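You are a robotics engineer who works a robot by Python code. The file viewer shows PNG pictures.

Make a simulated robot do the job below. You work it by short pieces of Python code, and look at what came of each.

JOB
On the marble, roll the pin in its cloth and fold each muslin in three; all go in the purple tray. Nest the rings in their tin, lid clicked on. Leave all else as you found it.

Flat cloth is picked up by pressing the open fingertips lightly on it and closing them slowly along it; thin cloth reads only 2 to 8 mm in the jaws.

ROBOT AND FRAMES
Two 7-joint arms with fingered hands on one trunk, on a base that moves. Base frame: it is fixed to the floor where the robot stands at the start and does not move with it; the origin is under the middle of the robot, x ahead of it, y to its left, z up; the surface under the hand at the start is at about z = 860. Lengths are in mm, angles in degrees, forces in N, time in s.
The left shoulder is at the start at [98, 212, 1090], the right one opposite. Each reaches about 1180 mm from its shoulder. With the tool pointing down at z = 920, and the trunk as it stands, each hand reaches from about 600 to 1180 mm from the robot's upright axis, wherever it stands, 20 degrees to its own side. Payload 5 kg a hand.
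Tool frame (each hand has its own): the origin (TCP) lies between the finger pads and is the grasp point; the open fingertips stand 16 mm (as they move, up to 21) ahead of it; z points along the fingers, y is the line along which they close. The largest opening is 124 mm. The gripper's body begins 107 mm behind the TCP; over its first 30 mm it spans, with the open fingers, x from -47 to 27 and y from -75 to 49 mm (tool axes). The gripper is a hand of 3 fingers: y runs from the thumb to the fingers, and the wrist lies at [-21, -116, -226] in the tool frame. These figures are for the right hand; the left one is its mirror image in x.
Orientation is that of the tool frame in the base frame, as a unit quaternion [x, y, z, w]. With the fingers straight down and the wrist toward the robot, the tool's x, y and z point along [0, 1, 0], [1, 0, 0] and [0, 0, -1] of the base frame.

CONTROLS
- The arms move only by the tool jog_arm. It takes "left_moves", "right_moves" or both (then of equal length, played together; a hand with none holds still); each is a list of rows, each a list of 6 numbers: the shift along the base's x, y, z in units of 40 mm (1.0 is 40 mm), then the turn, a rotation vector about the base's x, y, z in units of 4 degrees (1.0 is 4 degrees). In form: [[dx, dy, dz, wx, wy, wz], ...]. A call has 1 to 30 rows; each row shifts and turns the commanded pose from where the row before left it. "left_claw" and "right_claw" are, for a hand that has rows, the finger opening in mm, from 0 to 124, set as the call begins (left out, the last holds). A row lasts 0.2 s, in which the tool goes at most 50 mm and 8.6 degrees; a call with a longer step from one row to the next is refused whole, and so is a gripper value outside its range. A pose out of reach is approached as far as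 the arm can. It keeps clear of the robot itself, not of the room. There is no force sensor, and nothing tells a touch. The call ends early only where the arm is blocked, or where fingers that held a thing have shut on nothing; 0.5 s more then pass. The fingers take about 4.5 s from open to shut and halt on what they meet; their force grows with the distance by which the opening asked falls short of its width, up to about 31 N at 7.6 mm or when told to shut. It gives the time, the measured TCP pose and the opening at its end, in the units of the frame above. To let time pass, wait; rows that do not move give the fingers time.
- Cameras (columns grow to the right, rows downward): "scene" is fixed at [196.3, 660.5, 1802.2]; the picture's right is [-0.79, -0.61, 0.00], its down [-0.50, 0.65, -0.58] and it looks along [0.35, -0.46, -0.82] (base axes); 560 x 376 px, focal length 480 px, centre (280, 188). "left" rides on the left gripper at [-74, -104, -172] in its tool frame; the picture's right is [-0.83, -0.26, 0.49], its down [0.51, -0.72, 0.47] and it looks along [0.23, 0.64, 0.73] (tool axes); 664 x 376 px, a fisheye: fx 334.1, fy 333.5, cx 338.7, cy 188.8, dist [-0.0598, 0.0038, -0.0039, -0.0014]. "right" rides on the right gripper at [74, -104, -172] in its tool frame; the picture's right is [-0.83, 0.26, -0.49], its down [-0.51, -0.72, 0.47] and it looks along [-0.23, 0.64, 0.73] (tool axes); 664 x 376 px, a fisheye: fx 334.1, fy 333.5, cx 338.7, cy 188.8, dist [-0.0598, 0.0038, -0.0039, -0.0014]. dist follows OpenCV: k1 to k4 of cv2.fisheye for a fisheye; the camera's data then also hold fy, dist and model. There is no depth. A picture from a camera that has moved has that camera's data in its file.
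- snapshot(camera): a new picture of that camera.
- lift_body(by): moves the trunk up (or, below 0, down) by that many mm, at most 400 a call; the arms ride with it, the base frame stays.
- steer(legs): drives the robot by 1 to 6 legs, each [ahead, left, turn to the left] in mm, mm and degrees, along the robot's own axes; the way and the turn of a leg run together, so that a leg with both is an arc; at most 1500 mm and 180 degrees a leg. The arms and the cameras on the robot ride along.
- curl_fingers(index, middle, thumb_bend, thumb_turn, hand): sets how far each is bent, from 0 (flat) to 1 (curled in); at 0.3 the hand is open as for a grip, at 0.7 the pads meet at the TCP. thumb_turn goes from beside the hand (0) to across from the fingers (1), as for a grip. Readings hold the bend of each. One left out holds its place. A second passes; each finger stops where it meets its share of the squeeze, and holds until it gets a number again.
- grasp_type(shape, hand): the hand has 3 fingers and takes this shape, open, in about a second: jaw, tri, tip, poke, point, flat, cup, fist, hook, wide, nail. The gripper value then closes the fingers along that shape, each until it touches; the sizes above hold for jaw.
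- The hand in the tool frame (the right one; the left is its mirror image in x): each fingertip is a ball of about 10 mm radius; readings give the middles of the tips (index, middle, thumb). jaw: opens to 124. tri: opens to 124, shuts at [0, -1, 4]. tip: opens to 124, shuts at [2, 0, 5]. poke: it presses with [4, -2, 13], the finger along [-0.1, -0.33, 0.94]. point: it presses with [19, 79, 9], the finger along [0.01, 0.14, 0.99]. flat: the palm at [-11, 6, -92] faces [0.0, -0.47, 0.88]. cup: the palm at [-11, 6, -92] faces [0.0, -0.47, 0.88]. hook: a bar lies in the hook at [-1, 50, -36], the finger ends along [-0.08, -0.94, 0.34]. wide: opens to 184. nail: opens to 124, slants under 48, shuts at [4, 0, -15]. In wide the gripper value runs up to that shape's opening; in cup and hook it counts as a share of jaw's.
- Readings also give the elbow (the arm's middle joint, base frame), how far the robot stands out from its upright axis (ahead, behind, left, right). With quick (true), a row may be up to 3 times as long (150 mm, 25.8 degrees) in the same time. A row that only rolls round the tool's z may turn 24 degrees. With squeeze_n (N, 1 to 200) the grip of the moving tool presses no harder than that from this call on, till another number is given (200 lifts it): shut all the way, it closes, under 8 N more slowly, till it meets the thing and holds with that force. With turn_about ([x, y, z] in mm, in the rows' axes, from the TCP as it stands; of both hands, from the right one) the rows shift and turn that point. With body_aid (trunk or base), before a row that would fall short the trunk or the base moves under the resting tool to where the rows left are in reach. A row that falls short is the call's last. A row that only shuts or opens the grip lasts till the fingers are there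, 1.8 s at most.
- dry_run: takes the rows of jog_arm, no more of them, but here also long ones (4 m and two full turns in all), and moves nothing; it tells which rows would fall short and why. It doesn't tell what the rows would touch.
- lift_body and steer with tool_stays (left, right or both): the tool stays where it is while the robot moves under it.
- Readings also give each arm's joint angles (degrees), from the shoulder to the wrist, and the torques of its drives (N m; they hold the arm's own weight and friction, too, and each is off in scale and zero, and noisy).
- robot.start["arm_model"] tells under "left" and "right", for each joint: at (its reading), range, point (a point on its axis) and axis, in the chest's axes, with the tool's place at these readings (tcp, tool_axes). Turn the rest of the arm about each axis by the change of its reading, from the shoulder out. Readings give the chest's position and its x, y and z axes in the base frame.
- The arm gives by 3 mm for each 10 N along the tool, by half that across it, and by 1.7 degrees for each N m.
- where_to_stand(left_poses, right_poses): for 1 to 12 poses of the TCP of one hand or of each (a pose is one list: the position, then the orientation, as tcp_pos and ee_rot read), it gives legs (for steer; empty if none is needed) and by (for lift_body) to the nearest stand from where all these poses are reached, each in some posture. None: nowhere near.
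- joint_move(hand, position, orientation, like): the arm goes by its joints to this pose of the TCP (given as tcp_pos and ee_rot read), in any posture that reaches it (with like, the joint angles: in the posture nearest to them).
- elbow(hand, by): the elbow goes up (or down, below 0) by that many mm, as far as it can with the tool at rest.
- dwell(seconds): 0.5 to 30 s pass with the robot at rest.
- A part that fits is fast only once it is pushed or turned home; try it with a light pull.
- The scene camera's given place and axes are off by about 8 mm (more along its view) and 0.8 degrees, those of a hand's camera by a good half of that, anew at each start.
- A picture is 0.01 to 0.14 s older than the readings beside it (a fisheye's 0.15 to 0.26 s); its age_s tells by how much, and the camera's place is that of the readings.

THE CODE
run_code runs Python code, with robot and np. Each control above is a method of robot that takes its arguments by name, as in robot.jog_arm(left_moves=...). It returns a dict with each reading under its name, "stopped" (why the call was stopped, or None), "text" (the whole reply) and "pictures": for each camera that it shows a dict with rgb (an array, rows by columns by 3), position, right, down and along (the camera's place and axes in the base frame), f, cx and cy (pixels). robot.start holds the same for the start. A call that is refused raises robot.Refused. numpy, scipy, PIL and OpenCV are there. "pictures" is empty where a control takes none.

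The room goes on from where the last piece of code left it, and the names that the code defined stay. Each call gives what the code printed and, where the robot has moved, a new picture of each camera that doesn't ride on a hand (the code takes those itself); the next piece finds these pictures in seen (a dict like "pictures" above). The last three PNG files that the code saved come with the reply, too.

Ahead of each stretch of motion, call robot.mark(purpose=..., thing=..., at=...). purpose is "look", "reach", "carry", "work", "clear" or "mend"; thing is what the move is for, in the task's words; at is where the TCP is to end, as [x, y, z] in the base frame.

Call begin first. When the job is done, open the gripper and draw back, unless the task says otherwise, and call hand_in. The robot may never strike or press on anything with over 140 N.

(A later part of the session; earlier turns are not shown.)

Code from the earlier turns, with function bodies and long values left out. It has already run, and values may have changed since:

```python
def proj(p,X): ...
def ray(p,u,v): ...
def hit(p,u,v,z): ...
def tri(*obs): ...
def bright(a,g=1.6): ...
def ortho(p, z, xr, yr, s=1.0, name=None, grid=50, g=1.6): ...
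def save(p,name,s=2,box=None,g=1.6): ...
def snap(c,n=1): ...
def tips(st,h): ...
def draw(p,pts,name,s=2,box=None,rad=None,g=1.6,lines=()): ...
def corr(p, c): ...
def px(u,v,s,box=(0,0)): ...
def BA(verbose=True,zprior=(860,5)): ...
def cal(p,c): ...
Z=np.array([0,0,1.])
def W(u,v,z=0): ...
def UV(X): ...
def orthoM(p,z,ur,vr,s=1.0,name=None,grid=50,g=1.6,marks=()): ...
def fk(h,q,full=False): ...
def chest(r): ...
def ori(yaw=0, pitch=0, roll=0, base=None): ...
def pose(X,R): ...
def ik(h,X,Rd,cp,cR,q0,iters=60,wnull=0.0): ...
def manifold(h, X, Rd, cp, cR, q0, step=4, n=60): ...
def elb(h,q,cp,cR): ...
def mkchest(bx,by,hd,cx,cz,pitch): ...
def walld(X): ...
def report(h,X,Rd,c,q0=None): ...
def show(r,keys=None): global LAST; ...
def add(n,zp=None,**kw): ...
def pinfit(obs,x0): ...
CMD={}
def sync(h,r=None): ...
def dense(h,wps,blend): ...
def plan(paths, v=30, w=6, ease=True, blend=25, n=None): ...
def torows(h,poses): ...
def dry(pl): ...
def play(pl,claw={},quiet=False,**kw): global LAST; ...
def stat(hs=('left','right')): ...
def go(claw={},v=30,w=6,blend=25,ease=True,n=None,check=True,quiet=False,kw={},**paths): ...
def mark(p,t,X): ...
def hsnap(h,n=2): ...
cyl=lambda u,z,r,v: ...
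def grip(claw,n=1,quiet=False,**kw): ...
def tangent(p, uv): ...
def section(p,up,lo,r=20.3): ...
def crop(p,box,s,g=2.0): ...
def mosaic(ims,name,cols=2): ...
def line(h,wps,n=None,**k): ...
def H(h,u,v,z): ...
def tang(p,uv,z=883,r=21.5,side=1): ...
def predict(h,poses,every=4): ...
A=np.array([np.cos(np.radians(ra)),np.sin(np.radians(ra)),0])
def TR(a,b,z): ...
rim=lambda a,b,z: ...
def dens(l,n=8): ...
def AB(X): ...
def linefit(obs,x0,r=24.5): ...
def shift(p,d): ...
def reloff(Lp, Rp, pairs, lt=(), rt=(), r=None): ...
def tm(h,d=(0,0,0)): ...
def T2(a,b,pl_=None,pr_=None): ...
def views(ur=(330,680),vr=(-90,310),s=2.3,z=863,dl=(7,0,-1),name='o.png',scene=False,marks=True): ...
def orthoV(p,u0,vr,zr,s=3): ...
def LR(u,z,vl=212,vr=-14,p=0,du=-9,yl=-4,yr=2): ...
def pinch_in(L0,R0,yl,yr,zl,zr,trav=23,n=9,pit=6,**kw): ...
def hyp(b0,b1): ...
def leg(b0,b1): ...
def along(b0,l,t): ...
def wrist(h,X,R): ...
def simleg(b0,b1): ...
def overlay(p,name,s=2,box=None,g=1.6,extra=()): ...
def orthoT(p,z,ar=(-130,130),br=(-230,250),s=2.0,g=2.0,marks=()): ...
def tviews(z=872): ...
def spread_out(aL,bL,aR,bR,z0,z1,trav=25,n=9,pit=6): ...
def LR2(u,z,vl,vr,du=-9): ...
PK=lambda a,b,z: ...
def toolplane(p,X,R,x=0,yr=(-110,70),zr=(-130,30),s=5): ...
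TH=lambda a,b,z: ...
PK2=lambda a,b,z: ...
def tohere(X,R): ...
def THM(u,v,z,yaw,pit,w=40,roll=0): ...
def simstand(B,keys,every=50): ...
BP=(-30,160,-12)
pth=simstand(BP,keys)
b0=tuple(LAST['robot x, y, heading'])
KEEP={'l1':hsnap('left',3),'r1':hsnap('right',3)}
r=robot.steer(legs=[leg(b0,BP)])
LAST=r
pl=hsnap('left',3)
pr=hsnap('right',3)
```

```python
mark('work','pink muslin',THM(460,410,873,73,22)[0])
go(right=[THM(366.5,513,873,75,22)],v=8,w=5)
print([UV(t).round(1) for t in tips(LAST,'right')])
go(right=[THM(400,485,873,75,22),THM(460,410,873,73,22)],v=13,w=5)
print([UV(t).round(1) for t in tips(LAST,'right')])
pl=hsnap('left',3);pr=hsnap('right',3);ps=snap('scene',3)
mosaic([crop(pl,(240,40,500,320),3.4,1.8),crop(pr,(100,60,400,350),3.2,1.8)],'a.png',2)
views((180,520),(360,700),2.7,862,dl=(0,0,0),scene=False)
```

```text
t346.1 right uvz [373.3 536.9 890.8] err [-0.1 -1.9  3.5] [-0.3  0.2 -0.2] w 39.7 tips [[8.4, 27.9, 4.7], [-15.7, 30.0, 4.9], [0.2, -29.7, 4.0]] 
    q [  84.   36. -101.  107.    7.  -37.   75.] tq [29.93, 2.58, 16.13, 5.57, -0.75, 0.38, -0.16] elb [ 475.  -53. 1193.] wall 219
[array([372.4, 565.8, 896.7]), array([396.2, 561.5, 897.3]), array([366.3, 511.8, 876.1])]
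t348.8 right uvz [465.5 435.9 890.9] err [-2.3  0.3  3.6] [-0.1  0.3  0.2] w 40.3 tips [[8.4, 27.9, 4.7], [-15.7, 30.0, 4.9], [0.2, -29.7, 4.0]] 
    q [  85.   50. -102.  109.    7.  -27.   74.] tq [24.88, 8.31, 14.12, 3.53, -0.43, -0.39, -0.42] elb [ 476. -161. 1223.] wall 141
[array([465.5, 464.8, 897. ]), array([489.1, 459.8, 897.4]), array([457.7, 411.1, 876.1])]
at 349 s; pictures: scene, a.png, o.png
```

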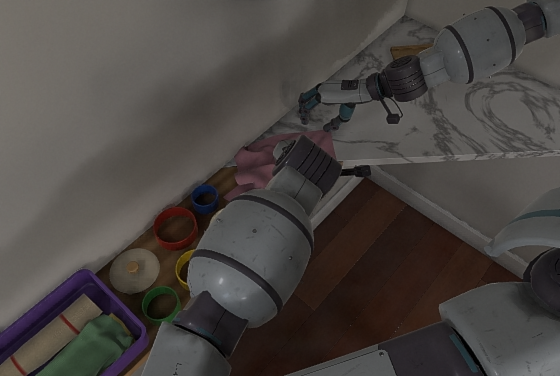

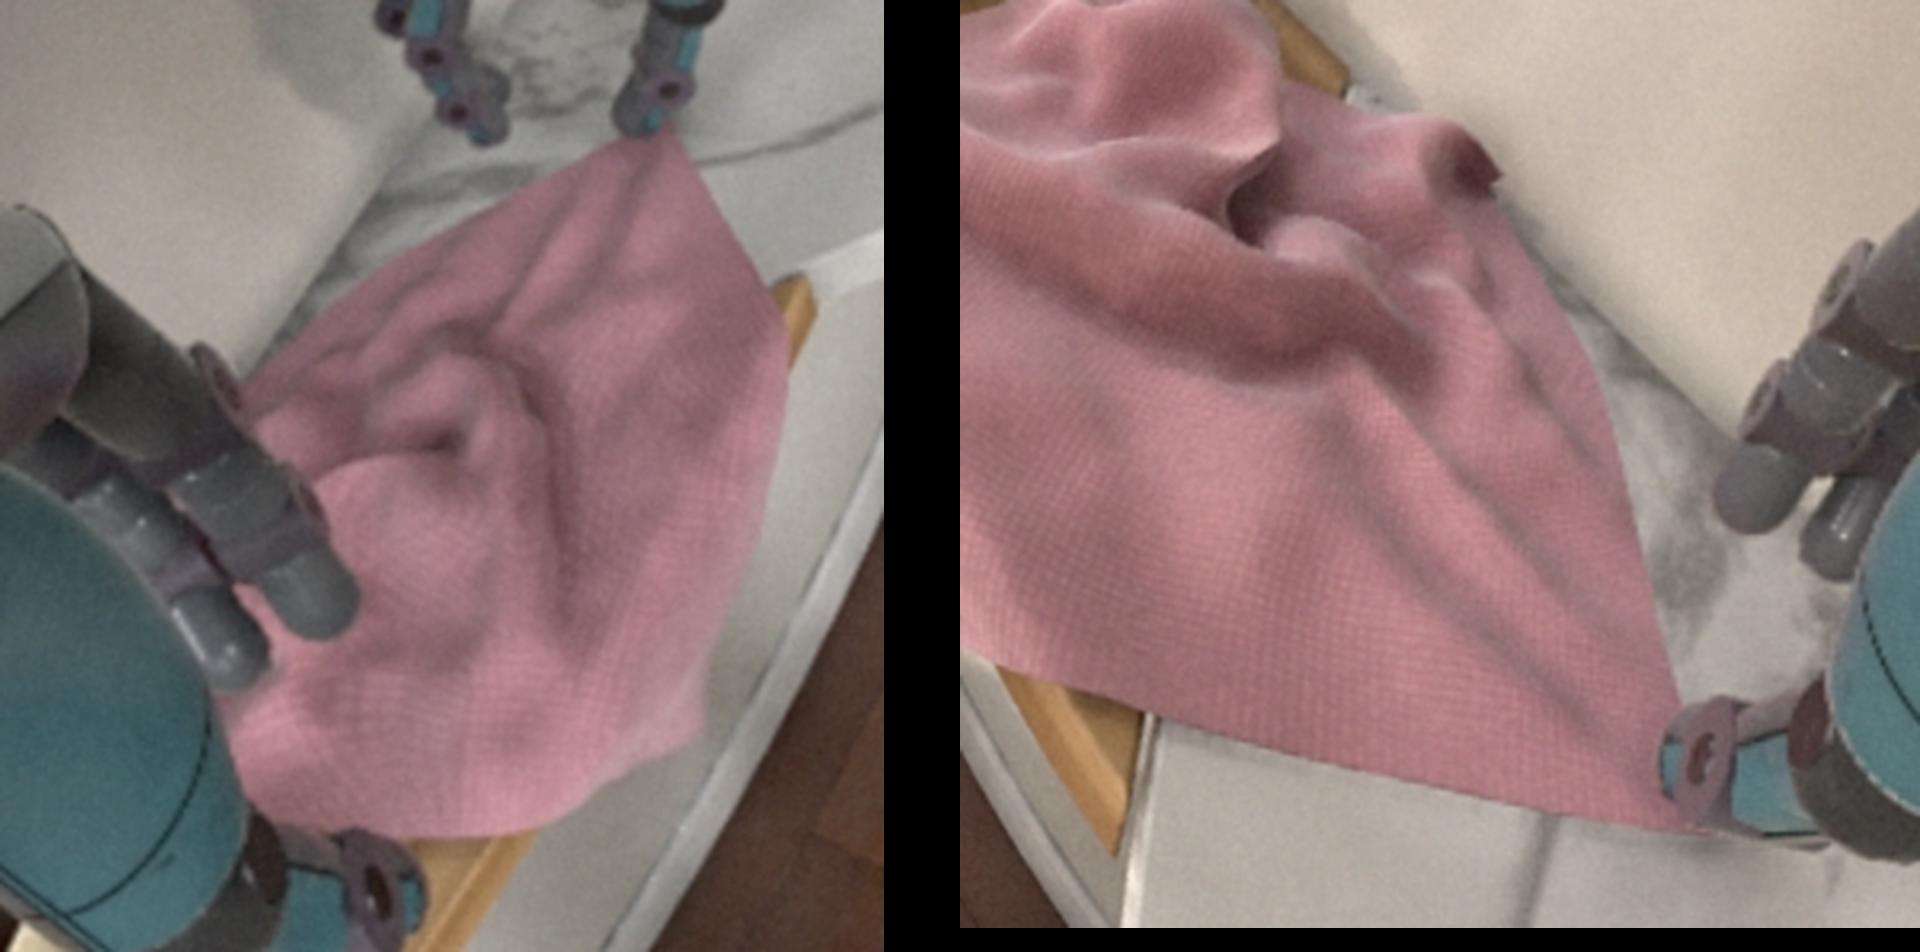

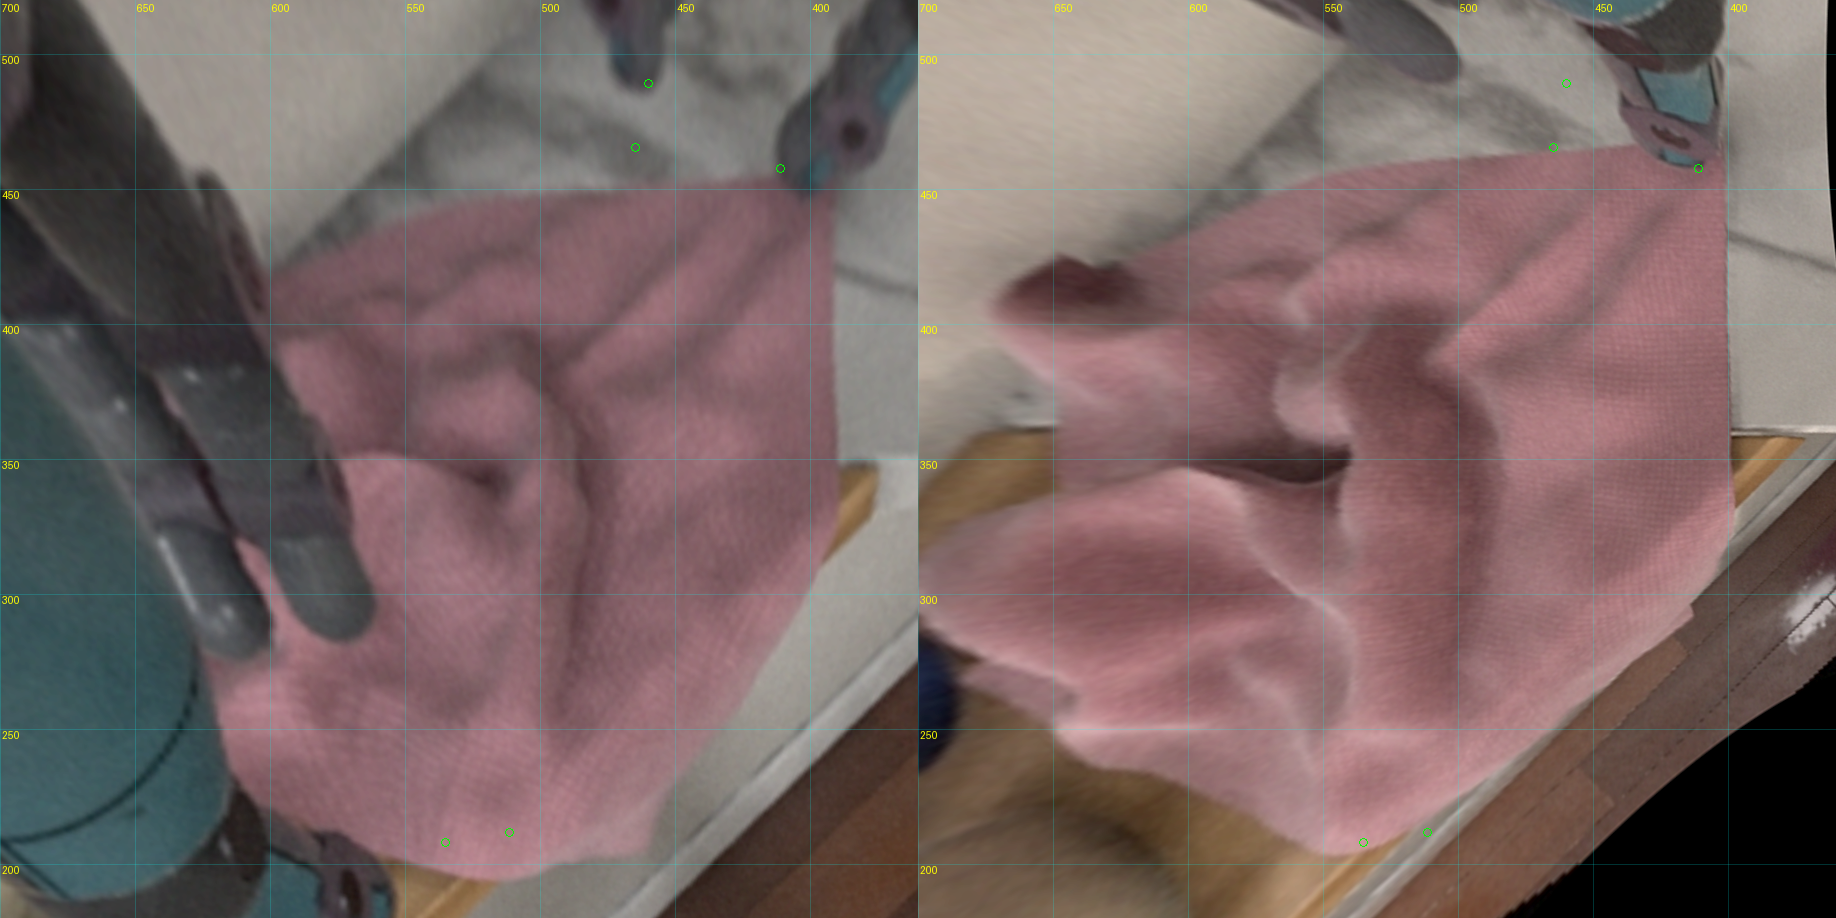

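```python
def FGM(u,v,z,yaw,pit,w=44,hand='left'):
    R=ori(yaw,pit); return (W(u,v,z)-R@np.array([3 if hand=='left' else -4,(w/2+10.2),5.0]),R)
mark('reach','pink muslin',FGM(263,479,872,50,-12)[0])
go(left=[FGM(250,482,925,45,-10),FGM(263,479,885,50,-12),FGM(263,479,872,50,-12)],right=[THM(460,410,874.5,73,22)]*3,v=[25,14,7],w=7,blend=10)
print([UV(t).round(1) for t in tips(LAST,'left')])
pl=hsnap('left',3);pr=hsnap('right',3);ps=snap('scene',3)
mosaic([crop(pl,(200,40,560,376),2.7,1.8),crop(pr,(40,40,400,376),2.7,1.8)],'a.png',2)
views((180,520),(360,700),2.7,862,dl=(0,0,0),scene=False)
```

```text
t352.3 left uvz [246.1 452.4 884.8] err [ 0.4 -1.3  1.2] [ 0.1 -0.1 -0. ] w 42.9 tips [[-8.8, 30.9, 5.0], [14.9, 32.7, 4.8], [0.3, -32.8, 4.9]] 
    q [ 65.  42. -76. 124.  34. -95.  89.] tq [28.56, 6.76, 11.01, 8.12, -0.86, 0.22, 0.29] elb [-166.  682. 1111.] wall 366
t352.3 right uvz [466.8 434.5 891.5] err [-1.  -1.2  2.7] [-0.1  0.2  0.2] w 40.6 tips [[8.4, 27.9, 4.7], [-15.7, 30.0, 4.9], [0.0, -32.1, 3.6]] 
    q [  85.   50. -102.  109.    7.  -27.   73.] tq [27.96, 6.89, 16.36, 5.36, -0.57, 0.24, -0.28] elb [ 476. -163. 1225.] wall 140
[array([271.6, 469.1, 873.6]), array([254.6, 485.8, 873.4]), array([224.6, 427.3, 886.7])]
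at 352 s; pictures: scene, a.png, o.png
```

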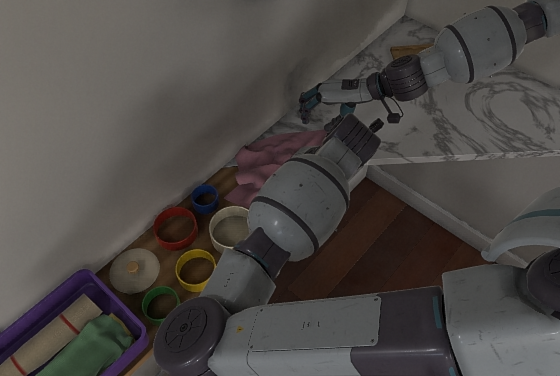

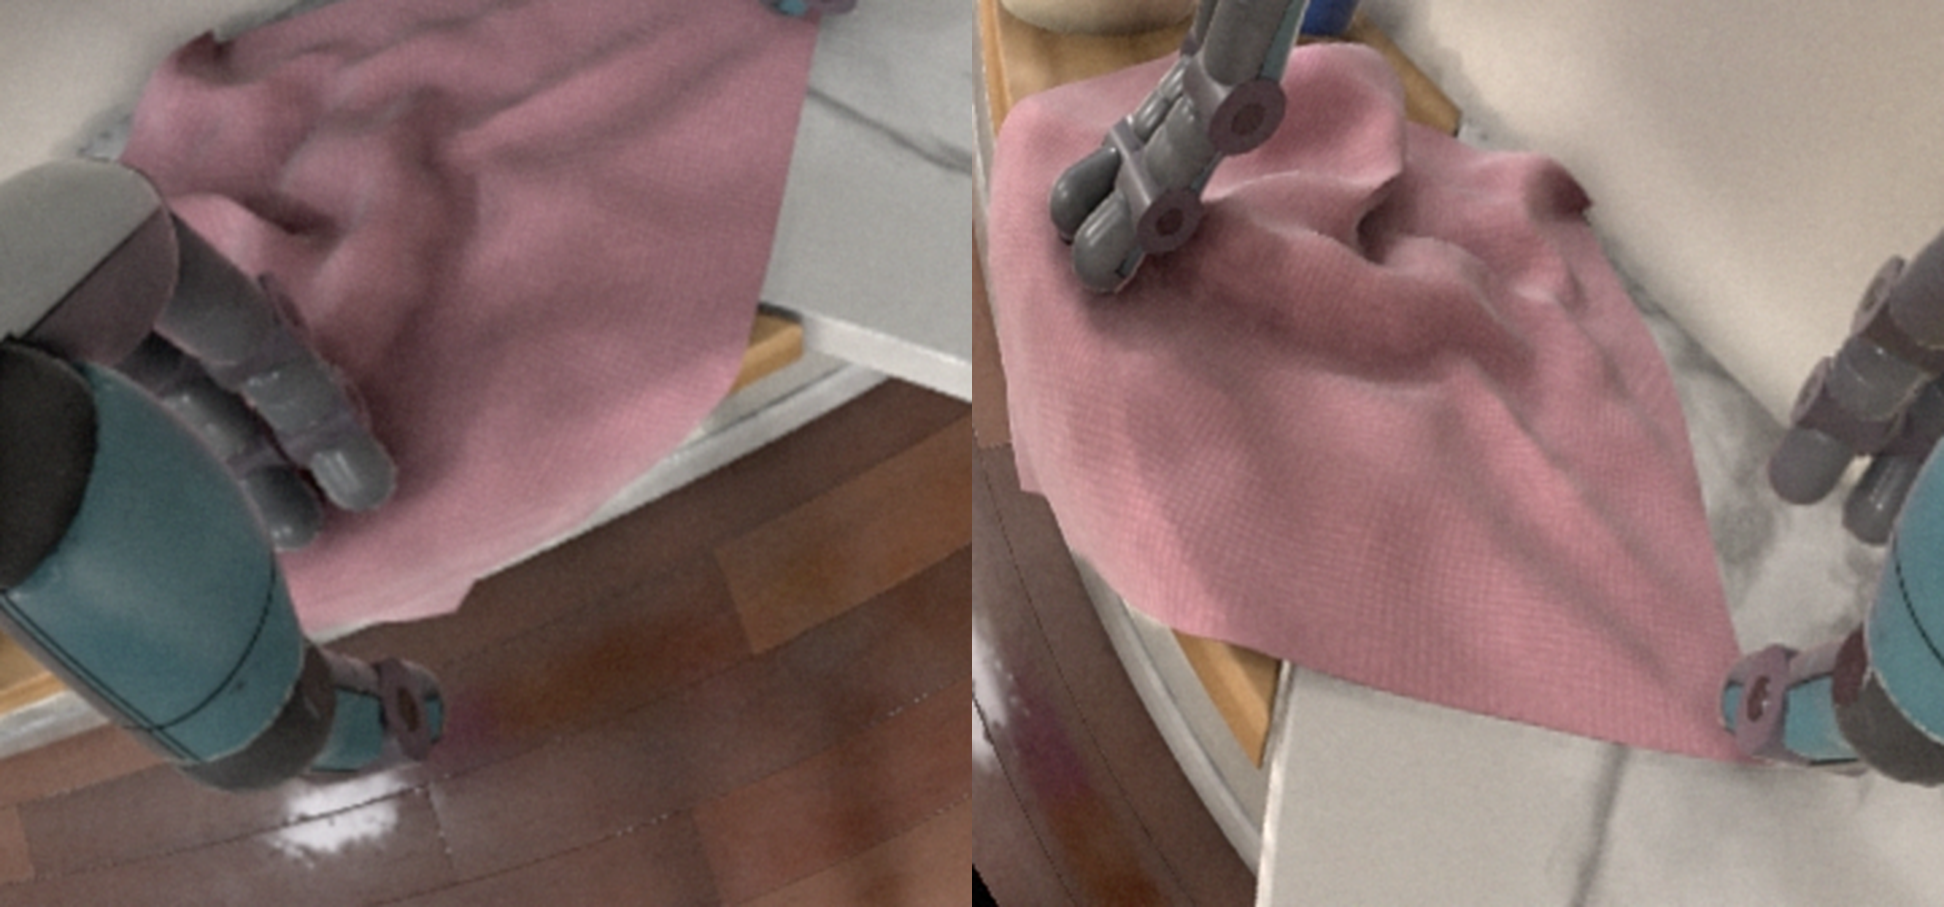

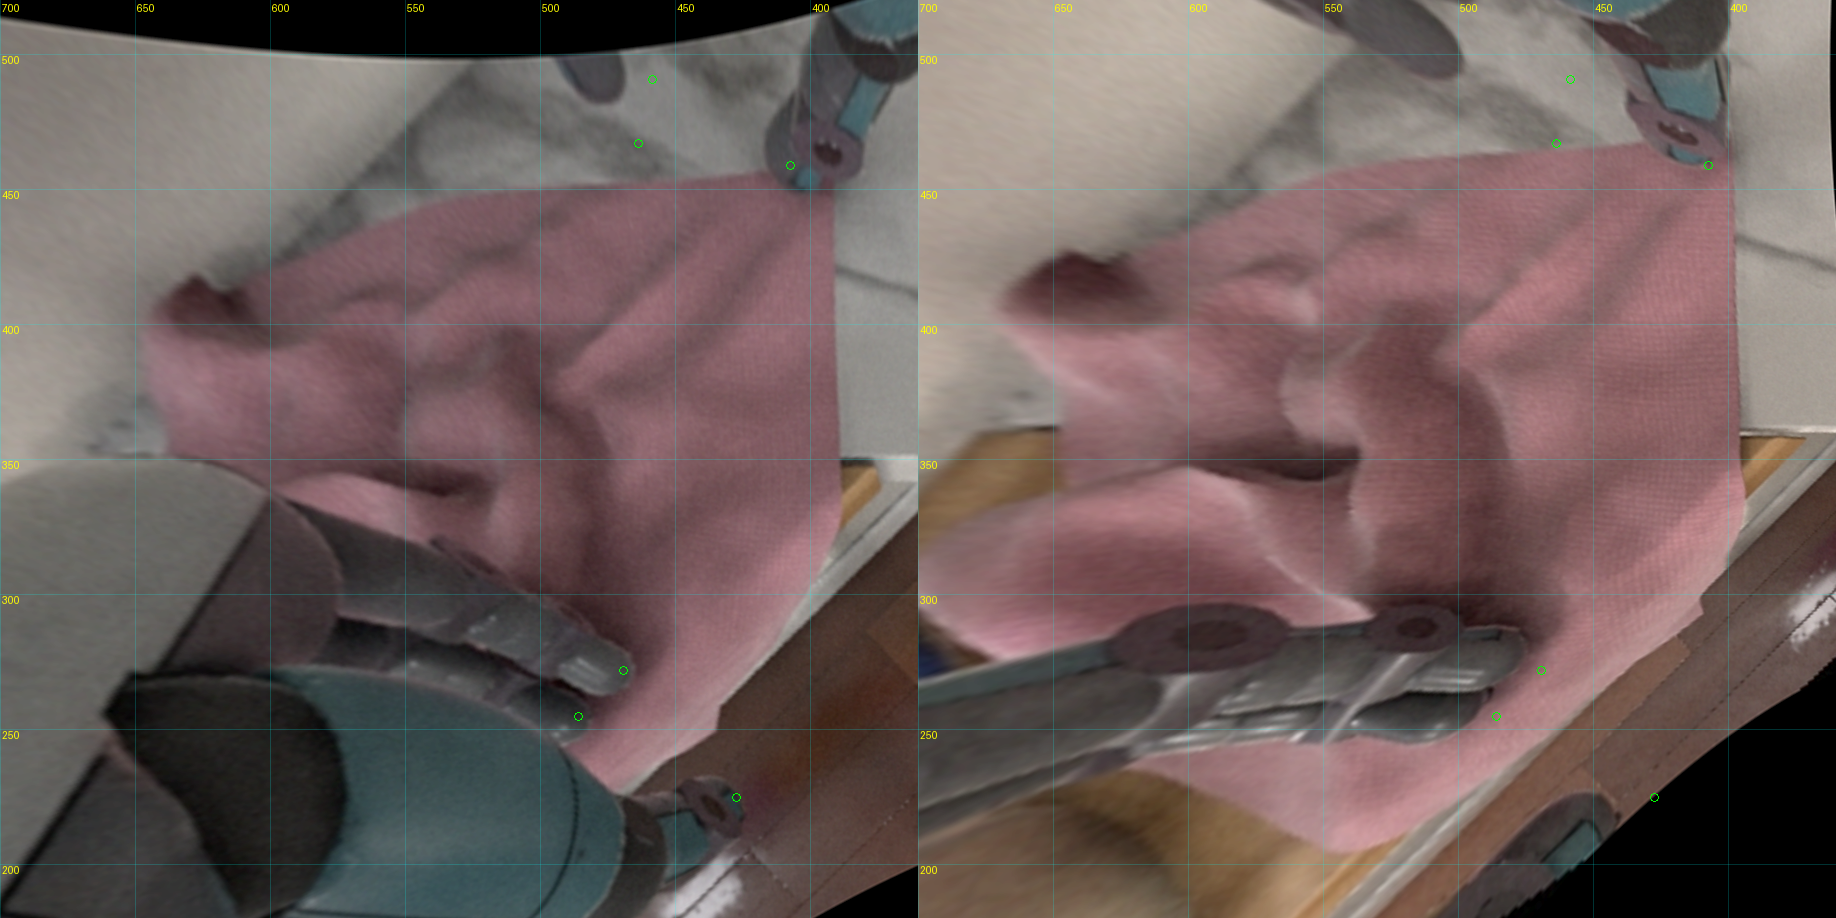

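```python
mark('work','pink muslin',FGM(331,568,871.5,50,-12)[0])
go(left=[FGM(270,488,871.3,50,-12),FGM(331,568,871.3,50,-12)],v=13,w=7,blend=10)
print([UV(t).round(1) for t in tips(LAST,'left')])
pl=hsnap('left',3);pr=hsnap('right',3);ps=snap('scene',3)
mosaic([crop(pl,(200,40,560,376),2.7,1.8),crop(pr,(40,40,400,376),2.7,1.8)],'a.png',2)
views((180,520),(360,700),2.7,862,dl=(0,0,0),scene=False)
```

```text
t354.8 left uvz [314.2 540.7 884.1] err [ 0.4 -2.   1.2] [ 0.1  0.  -0. ] w 44.1 tips [[-9.2, 31.7, 5.7], [14.9, 32.7, 4.8], [0.3, -32.8, 4.9]] 
    q [ 69.  41. -74. 111.  38. -87.  79.] tq [33.44, 8.31, 12.98, 6.66, -1.04, 0.55, 0.38] elb [-147.  690. 1132.] wall 346
[array([340.4, 557.6, 872. ]), array([322.7, 574. , 872.7]), array([292.6, 515.5, 886.1])]
at 355 s; pictures: scene, a.png, o.png
```

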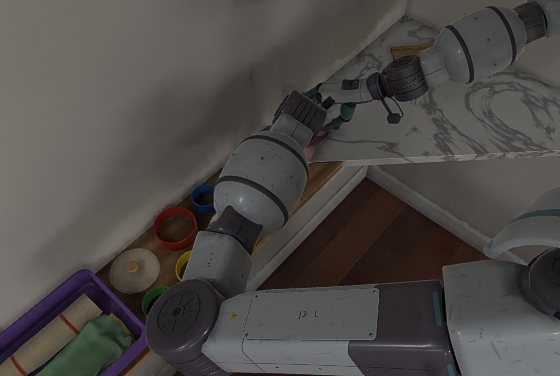

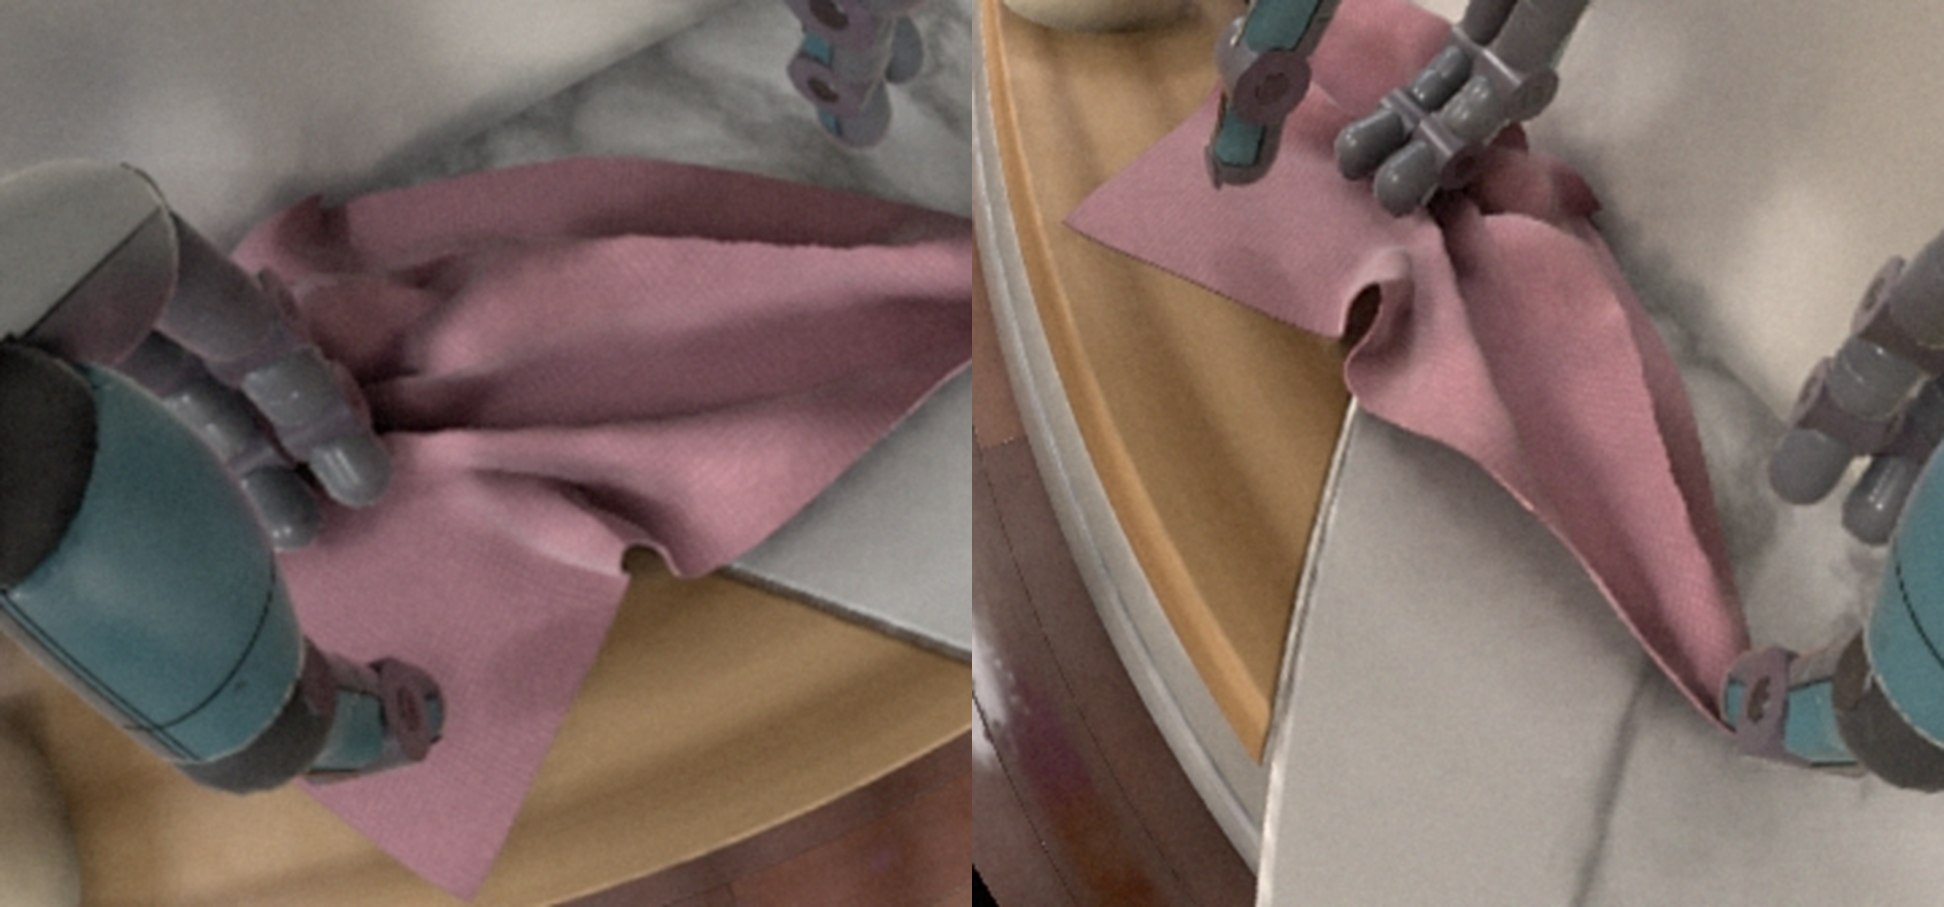

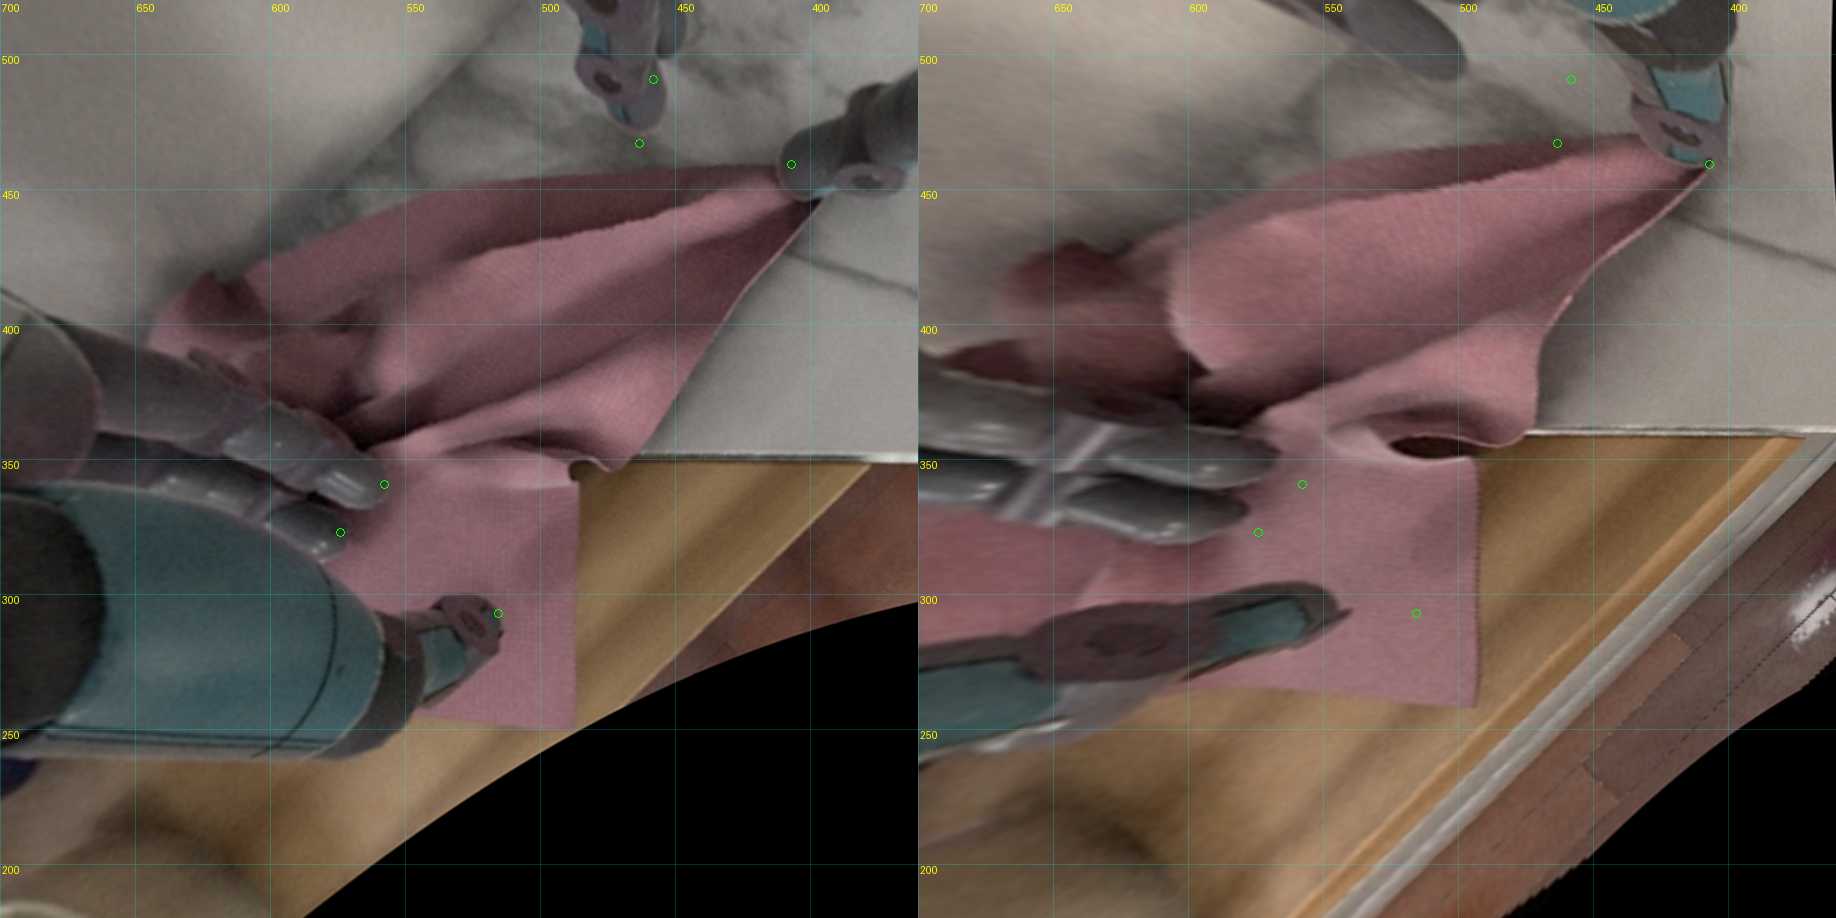

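```python
pL=[FGM(326,561,888,50,-10),(W(288,528,893),ori(54,0)),(W(283,523,876.3),ori(55,0))]
pR=[THM(460,410,874.5,85,17,42),THM(460,410,874.5,100,8,44),THM(460,410,874.5,106,0.5,44)]
P=plan({'left':pL,'right':pR},[9,14,9],5,blend=8)
print(len(P['left']),dry(P)); predict('right',P['right'],3); predict('left',P['left'],4); print(UV(pR[-1][0]))
print(LAST["right joints allow a turn about the tool's z of"])
```

```text
10 every row is in reach
left fingertips at the last pose, as now bent (base frame): [[611.0, 131.0, 872.0], [608.0, 154.0, 872.0], [545.0, 132.0, 873.0]]
right fingertips at the last pose, as now bent (base frame): [[638.0, -15.0, 874.0], [659.0, -27.0, 874.0], [612.0, -70.0, 875.0]]
0 tcp [636. -59. 888.] e 0.0 q [  86.   49. -104.  108.    9.  -25.   72.] elb [ 200. -462. 1232.] wall 142
3 tcp [635. -53. 886.] e 0.0 q [ 102.   44. -121.  103.   24.  -11.   62.] elb [ 250. -443. 1309.] wall 164
6 tcp [632. -47. 882.] e 0.0 q [ 116.   32. -141.   98.   32.    3.   61.] elb [ 316. -379. 1401.] wall 232
9 tcp [629. -44. 878.] e 0.0 q [ 120.   24. -147.   95.   -5.    9.  100.] elb [ 348. -330. 1434.] wall 283
0 tcp [612. 126. 886.] e 0.0 q [ 69.  42. -73. 111.  38. -87.  79.] elb [ 417.  570. 1132.] wall 348
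4 tcp [597. 130. 896.] e 0.0 q [ 68.  43. -75. 117.  31. -90.  85.] elb [ 411.  579. 1130.] wall 354
8 tcp [580. 136. 880.] e 0.0 q [ 66.  43. -77. 120.  22. -92.  91.] elb [ 399.  583. 1116.] wall 366
9 tcp [579. 136. 876.] e 0.0 q [ 65.  43. -77. 120.  21. -92.  91.] elb [ 398.  582. 1114.] wall 367
[451.1 440.9 878. ]
Traceback (most recent call last):
  File "code148", line 5, in <module>
    print(LAST["right joints allow a turn about the tool's z of"])
          ~~~~^^^^^^^^^^^^^^^^^^^^^^^^^^^^^^^^^^^^^^^^^^^^^^^^^^^
KeyError: "right joints allow a turn about the tool's z of"
at 355 s; pictures: scene
```

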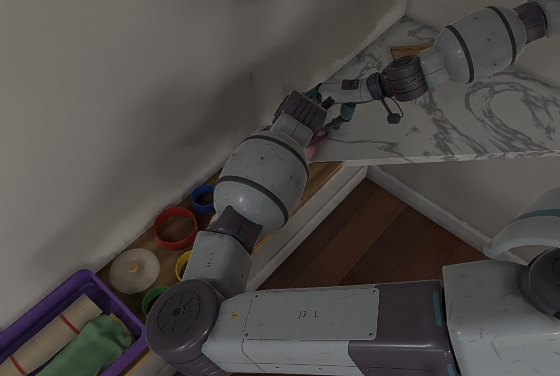

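```python
pR=[THM(460,410,874.5,85,17,42),THM(459,410,874.5,98,9,44),THM(458,410,874.3,103,1,44)]
mark('reach','pink muslin',pL[-1][0])
go(left=pL,right=pR,claw={'right':44},v=[9,14,9],w=4,blend=8)
print([UV(t).round(1) for t in tips(LAST,'left')],[UV(t).round(1) for t in tips(LAST,'right')])
pl=hsnap('left',3);pr=hsnap('right',3);ps=snap('scene',3)
mosaic([crop(pl,(200,40,560,376),2.7,1.8),crop(pr,(100,40,460,376),2.7,1.8)],'a.png',2)
views((180,520),(360,700),2.7,862,dl=(0,0,0),scene=False)
```

```text
t358.0 left uvz [283.6 522.  878.5] err [ 0.6 -1.   2.2] [ 0.1 -0.1 -0.2] w 42.6 tips [[-9.2, 31.7, 5.7], [14.9, 32.7, 4.8], [0.3, -32.8, 4.9]] 
    q [ 66.  43. -78. 120.  21. -92.  91.] tq [27.13, 7.91, 9.58, 6.2, -0.52, 0.1, 0.15] elb [-169.  684. 1115.] wall 366
t358.0 right uvz [450.6 440.9 881.2] err [-0.2 -0.4  3.1] [-0.2 -0.2 -0.3] w 46.4 tips [[7.9, 31.1, 5.2], [-16.2, 31.4, 5.6], [-0.9, -35.7, 4.5]] 
    q [ 121.   24. -148.   96.   -5.    6.  103.] tq [34.45, 0.07, 10.53, -2.57, -0.11, 0.16, -0.18] elb [ 477.   40. 1439.] wall 283
[array([309.4, 542.6, 872.9]), array([290.2, 557.3, 873.8]), array([264.5, 495.4, 873.5])] [array([436.1, 469.5, 876.4]), array([459.5, 475.2, 876. ]), array([459.3, 406.3, 876.2])]
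at 359 s; pictures: scene, a.png, o.png
```

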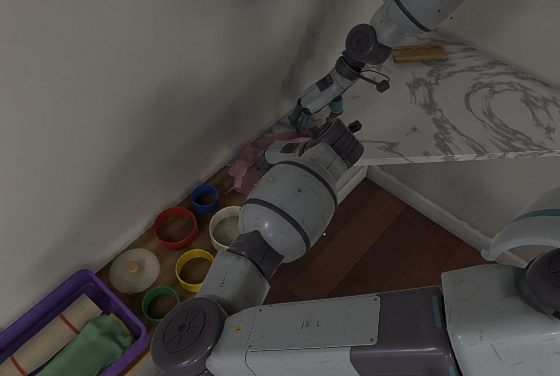

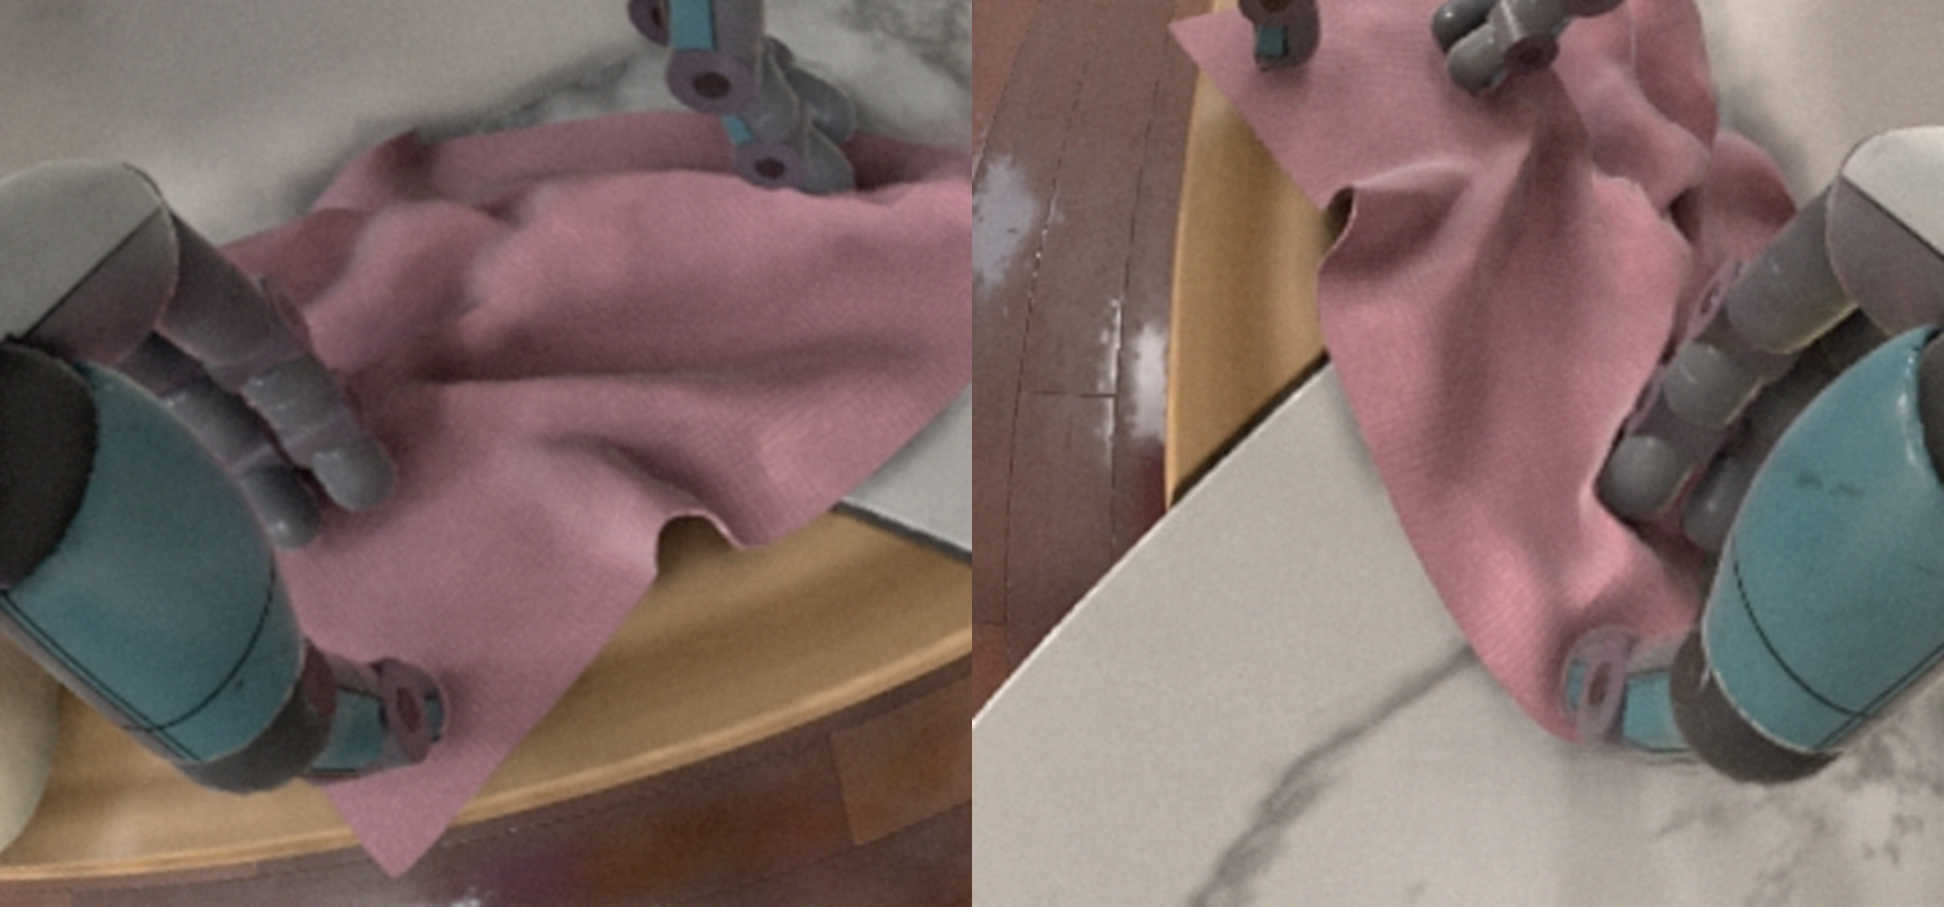

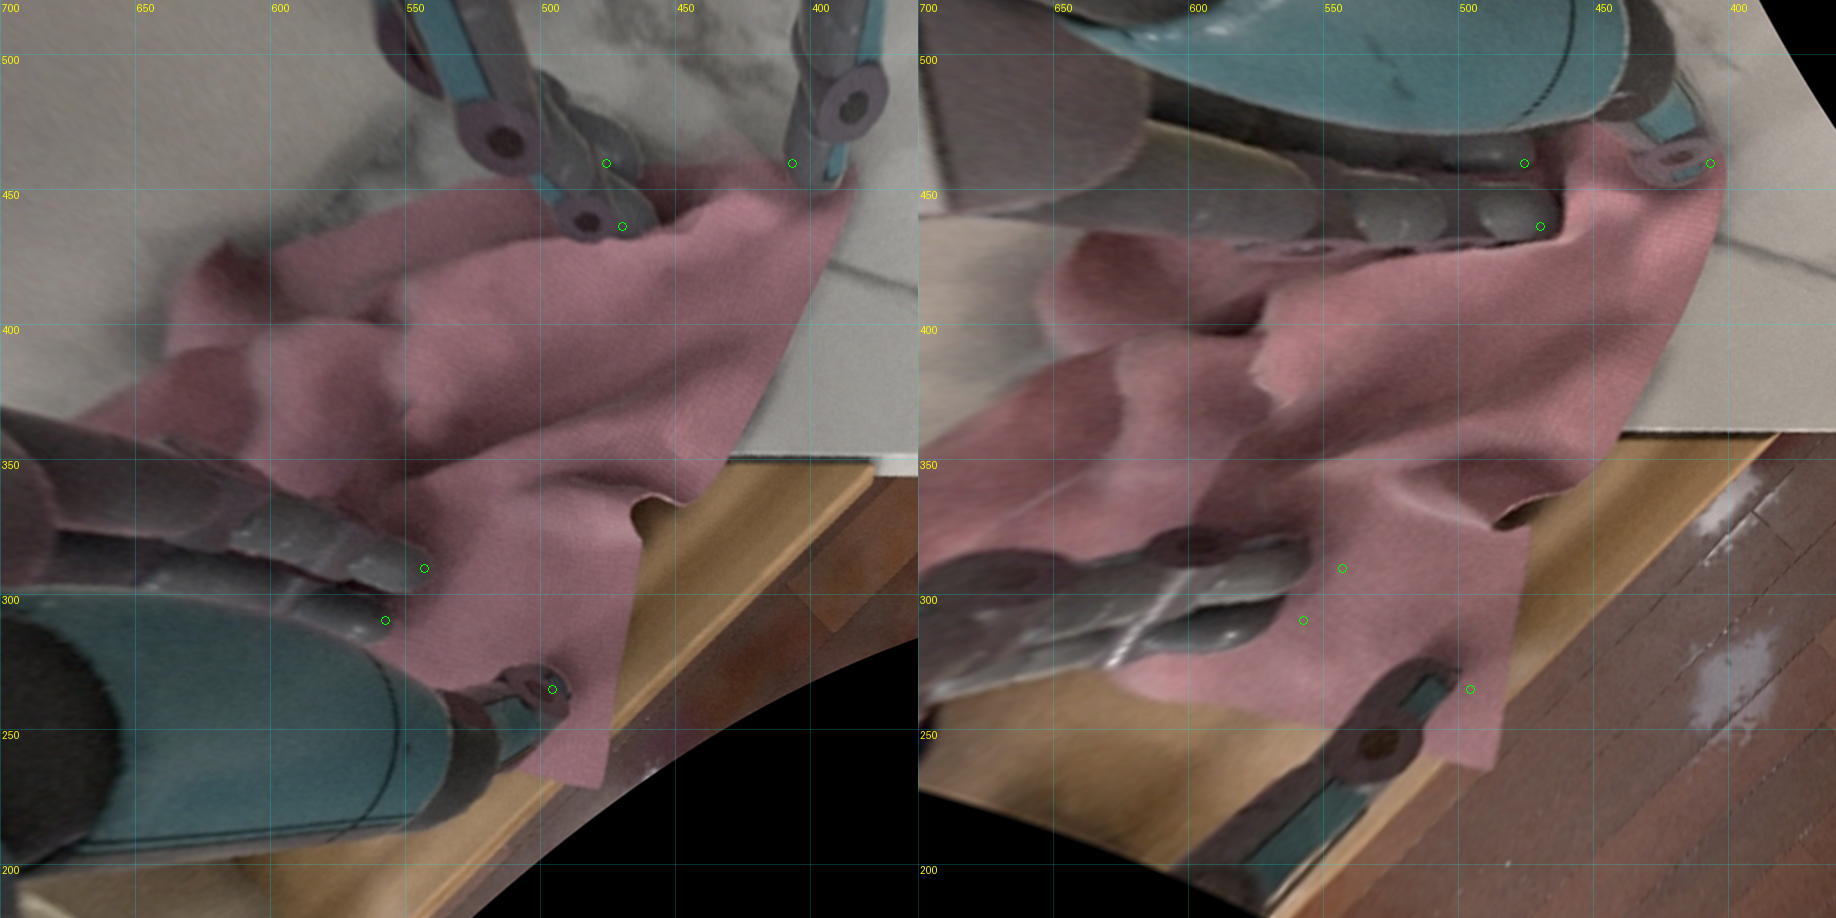

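```python
mark('work','pink muslin',CMD['left'][0])
grip({'left':0,'right':0},n=8,squeeze_n=25)
pl=hsnap('left',3);pr=hsnap('right',3);ps=snap('scene',3)
mosaic([crop(pl,(200,40,560,376),2.7,1.8),crop(pr,(100,40,460,376),2.7,1.8)],'a.png',2)
b0=tuple(LAST['robot x, y, heading']); print(b0)
```

```text
t362.8 left uvz [283.3 521.2 878.6] err [ 0.3 -1.8  2.3] [ 0.1  0.  -0.3] w 0.0 tips [[-6.9, 3.5, 4.5], [16.3, 1.5, 4.8], [1.3, -9.1, 4.0]] 
    q [ 66.  43. -77. 120.  21. -92.  91.] tq [28.24, 8.98, 10.96, 6.23, -0.88, -0.12, 0.14] elb [-169.  684. 1115.] wall 366
t362.8 right uvz [449.3 439.5 880.8] err [-1.5 -1.8  2.7] [ 0.   0.1 -0.2] w 0.6 tips [[7.5, 9.6, 4.7], [-16.2, 5.7, 2.5], [-0.2, -6.8, 1.4]] 
    q [ 120.   25. -147.   96.   -5.    6.  103.] tq [35.8, -0.24, 12.48, -4.05, -0.27, -0.58, -0.22] elb [ 479.   36. 1436.] wall 279
(-24.9, 149.8, -12.1)
at 364 s; pictures: scene, a.png
```

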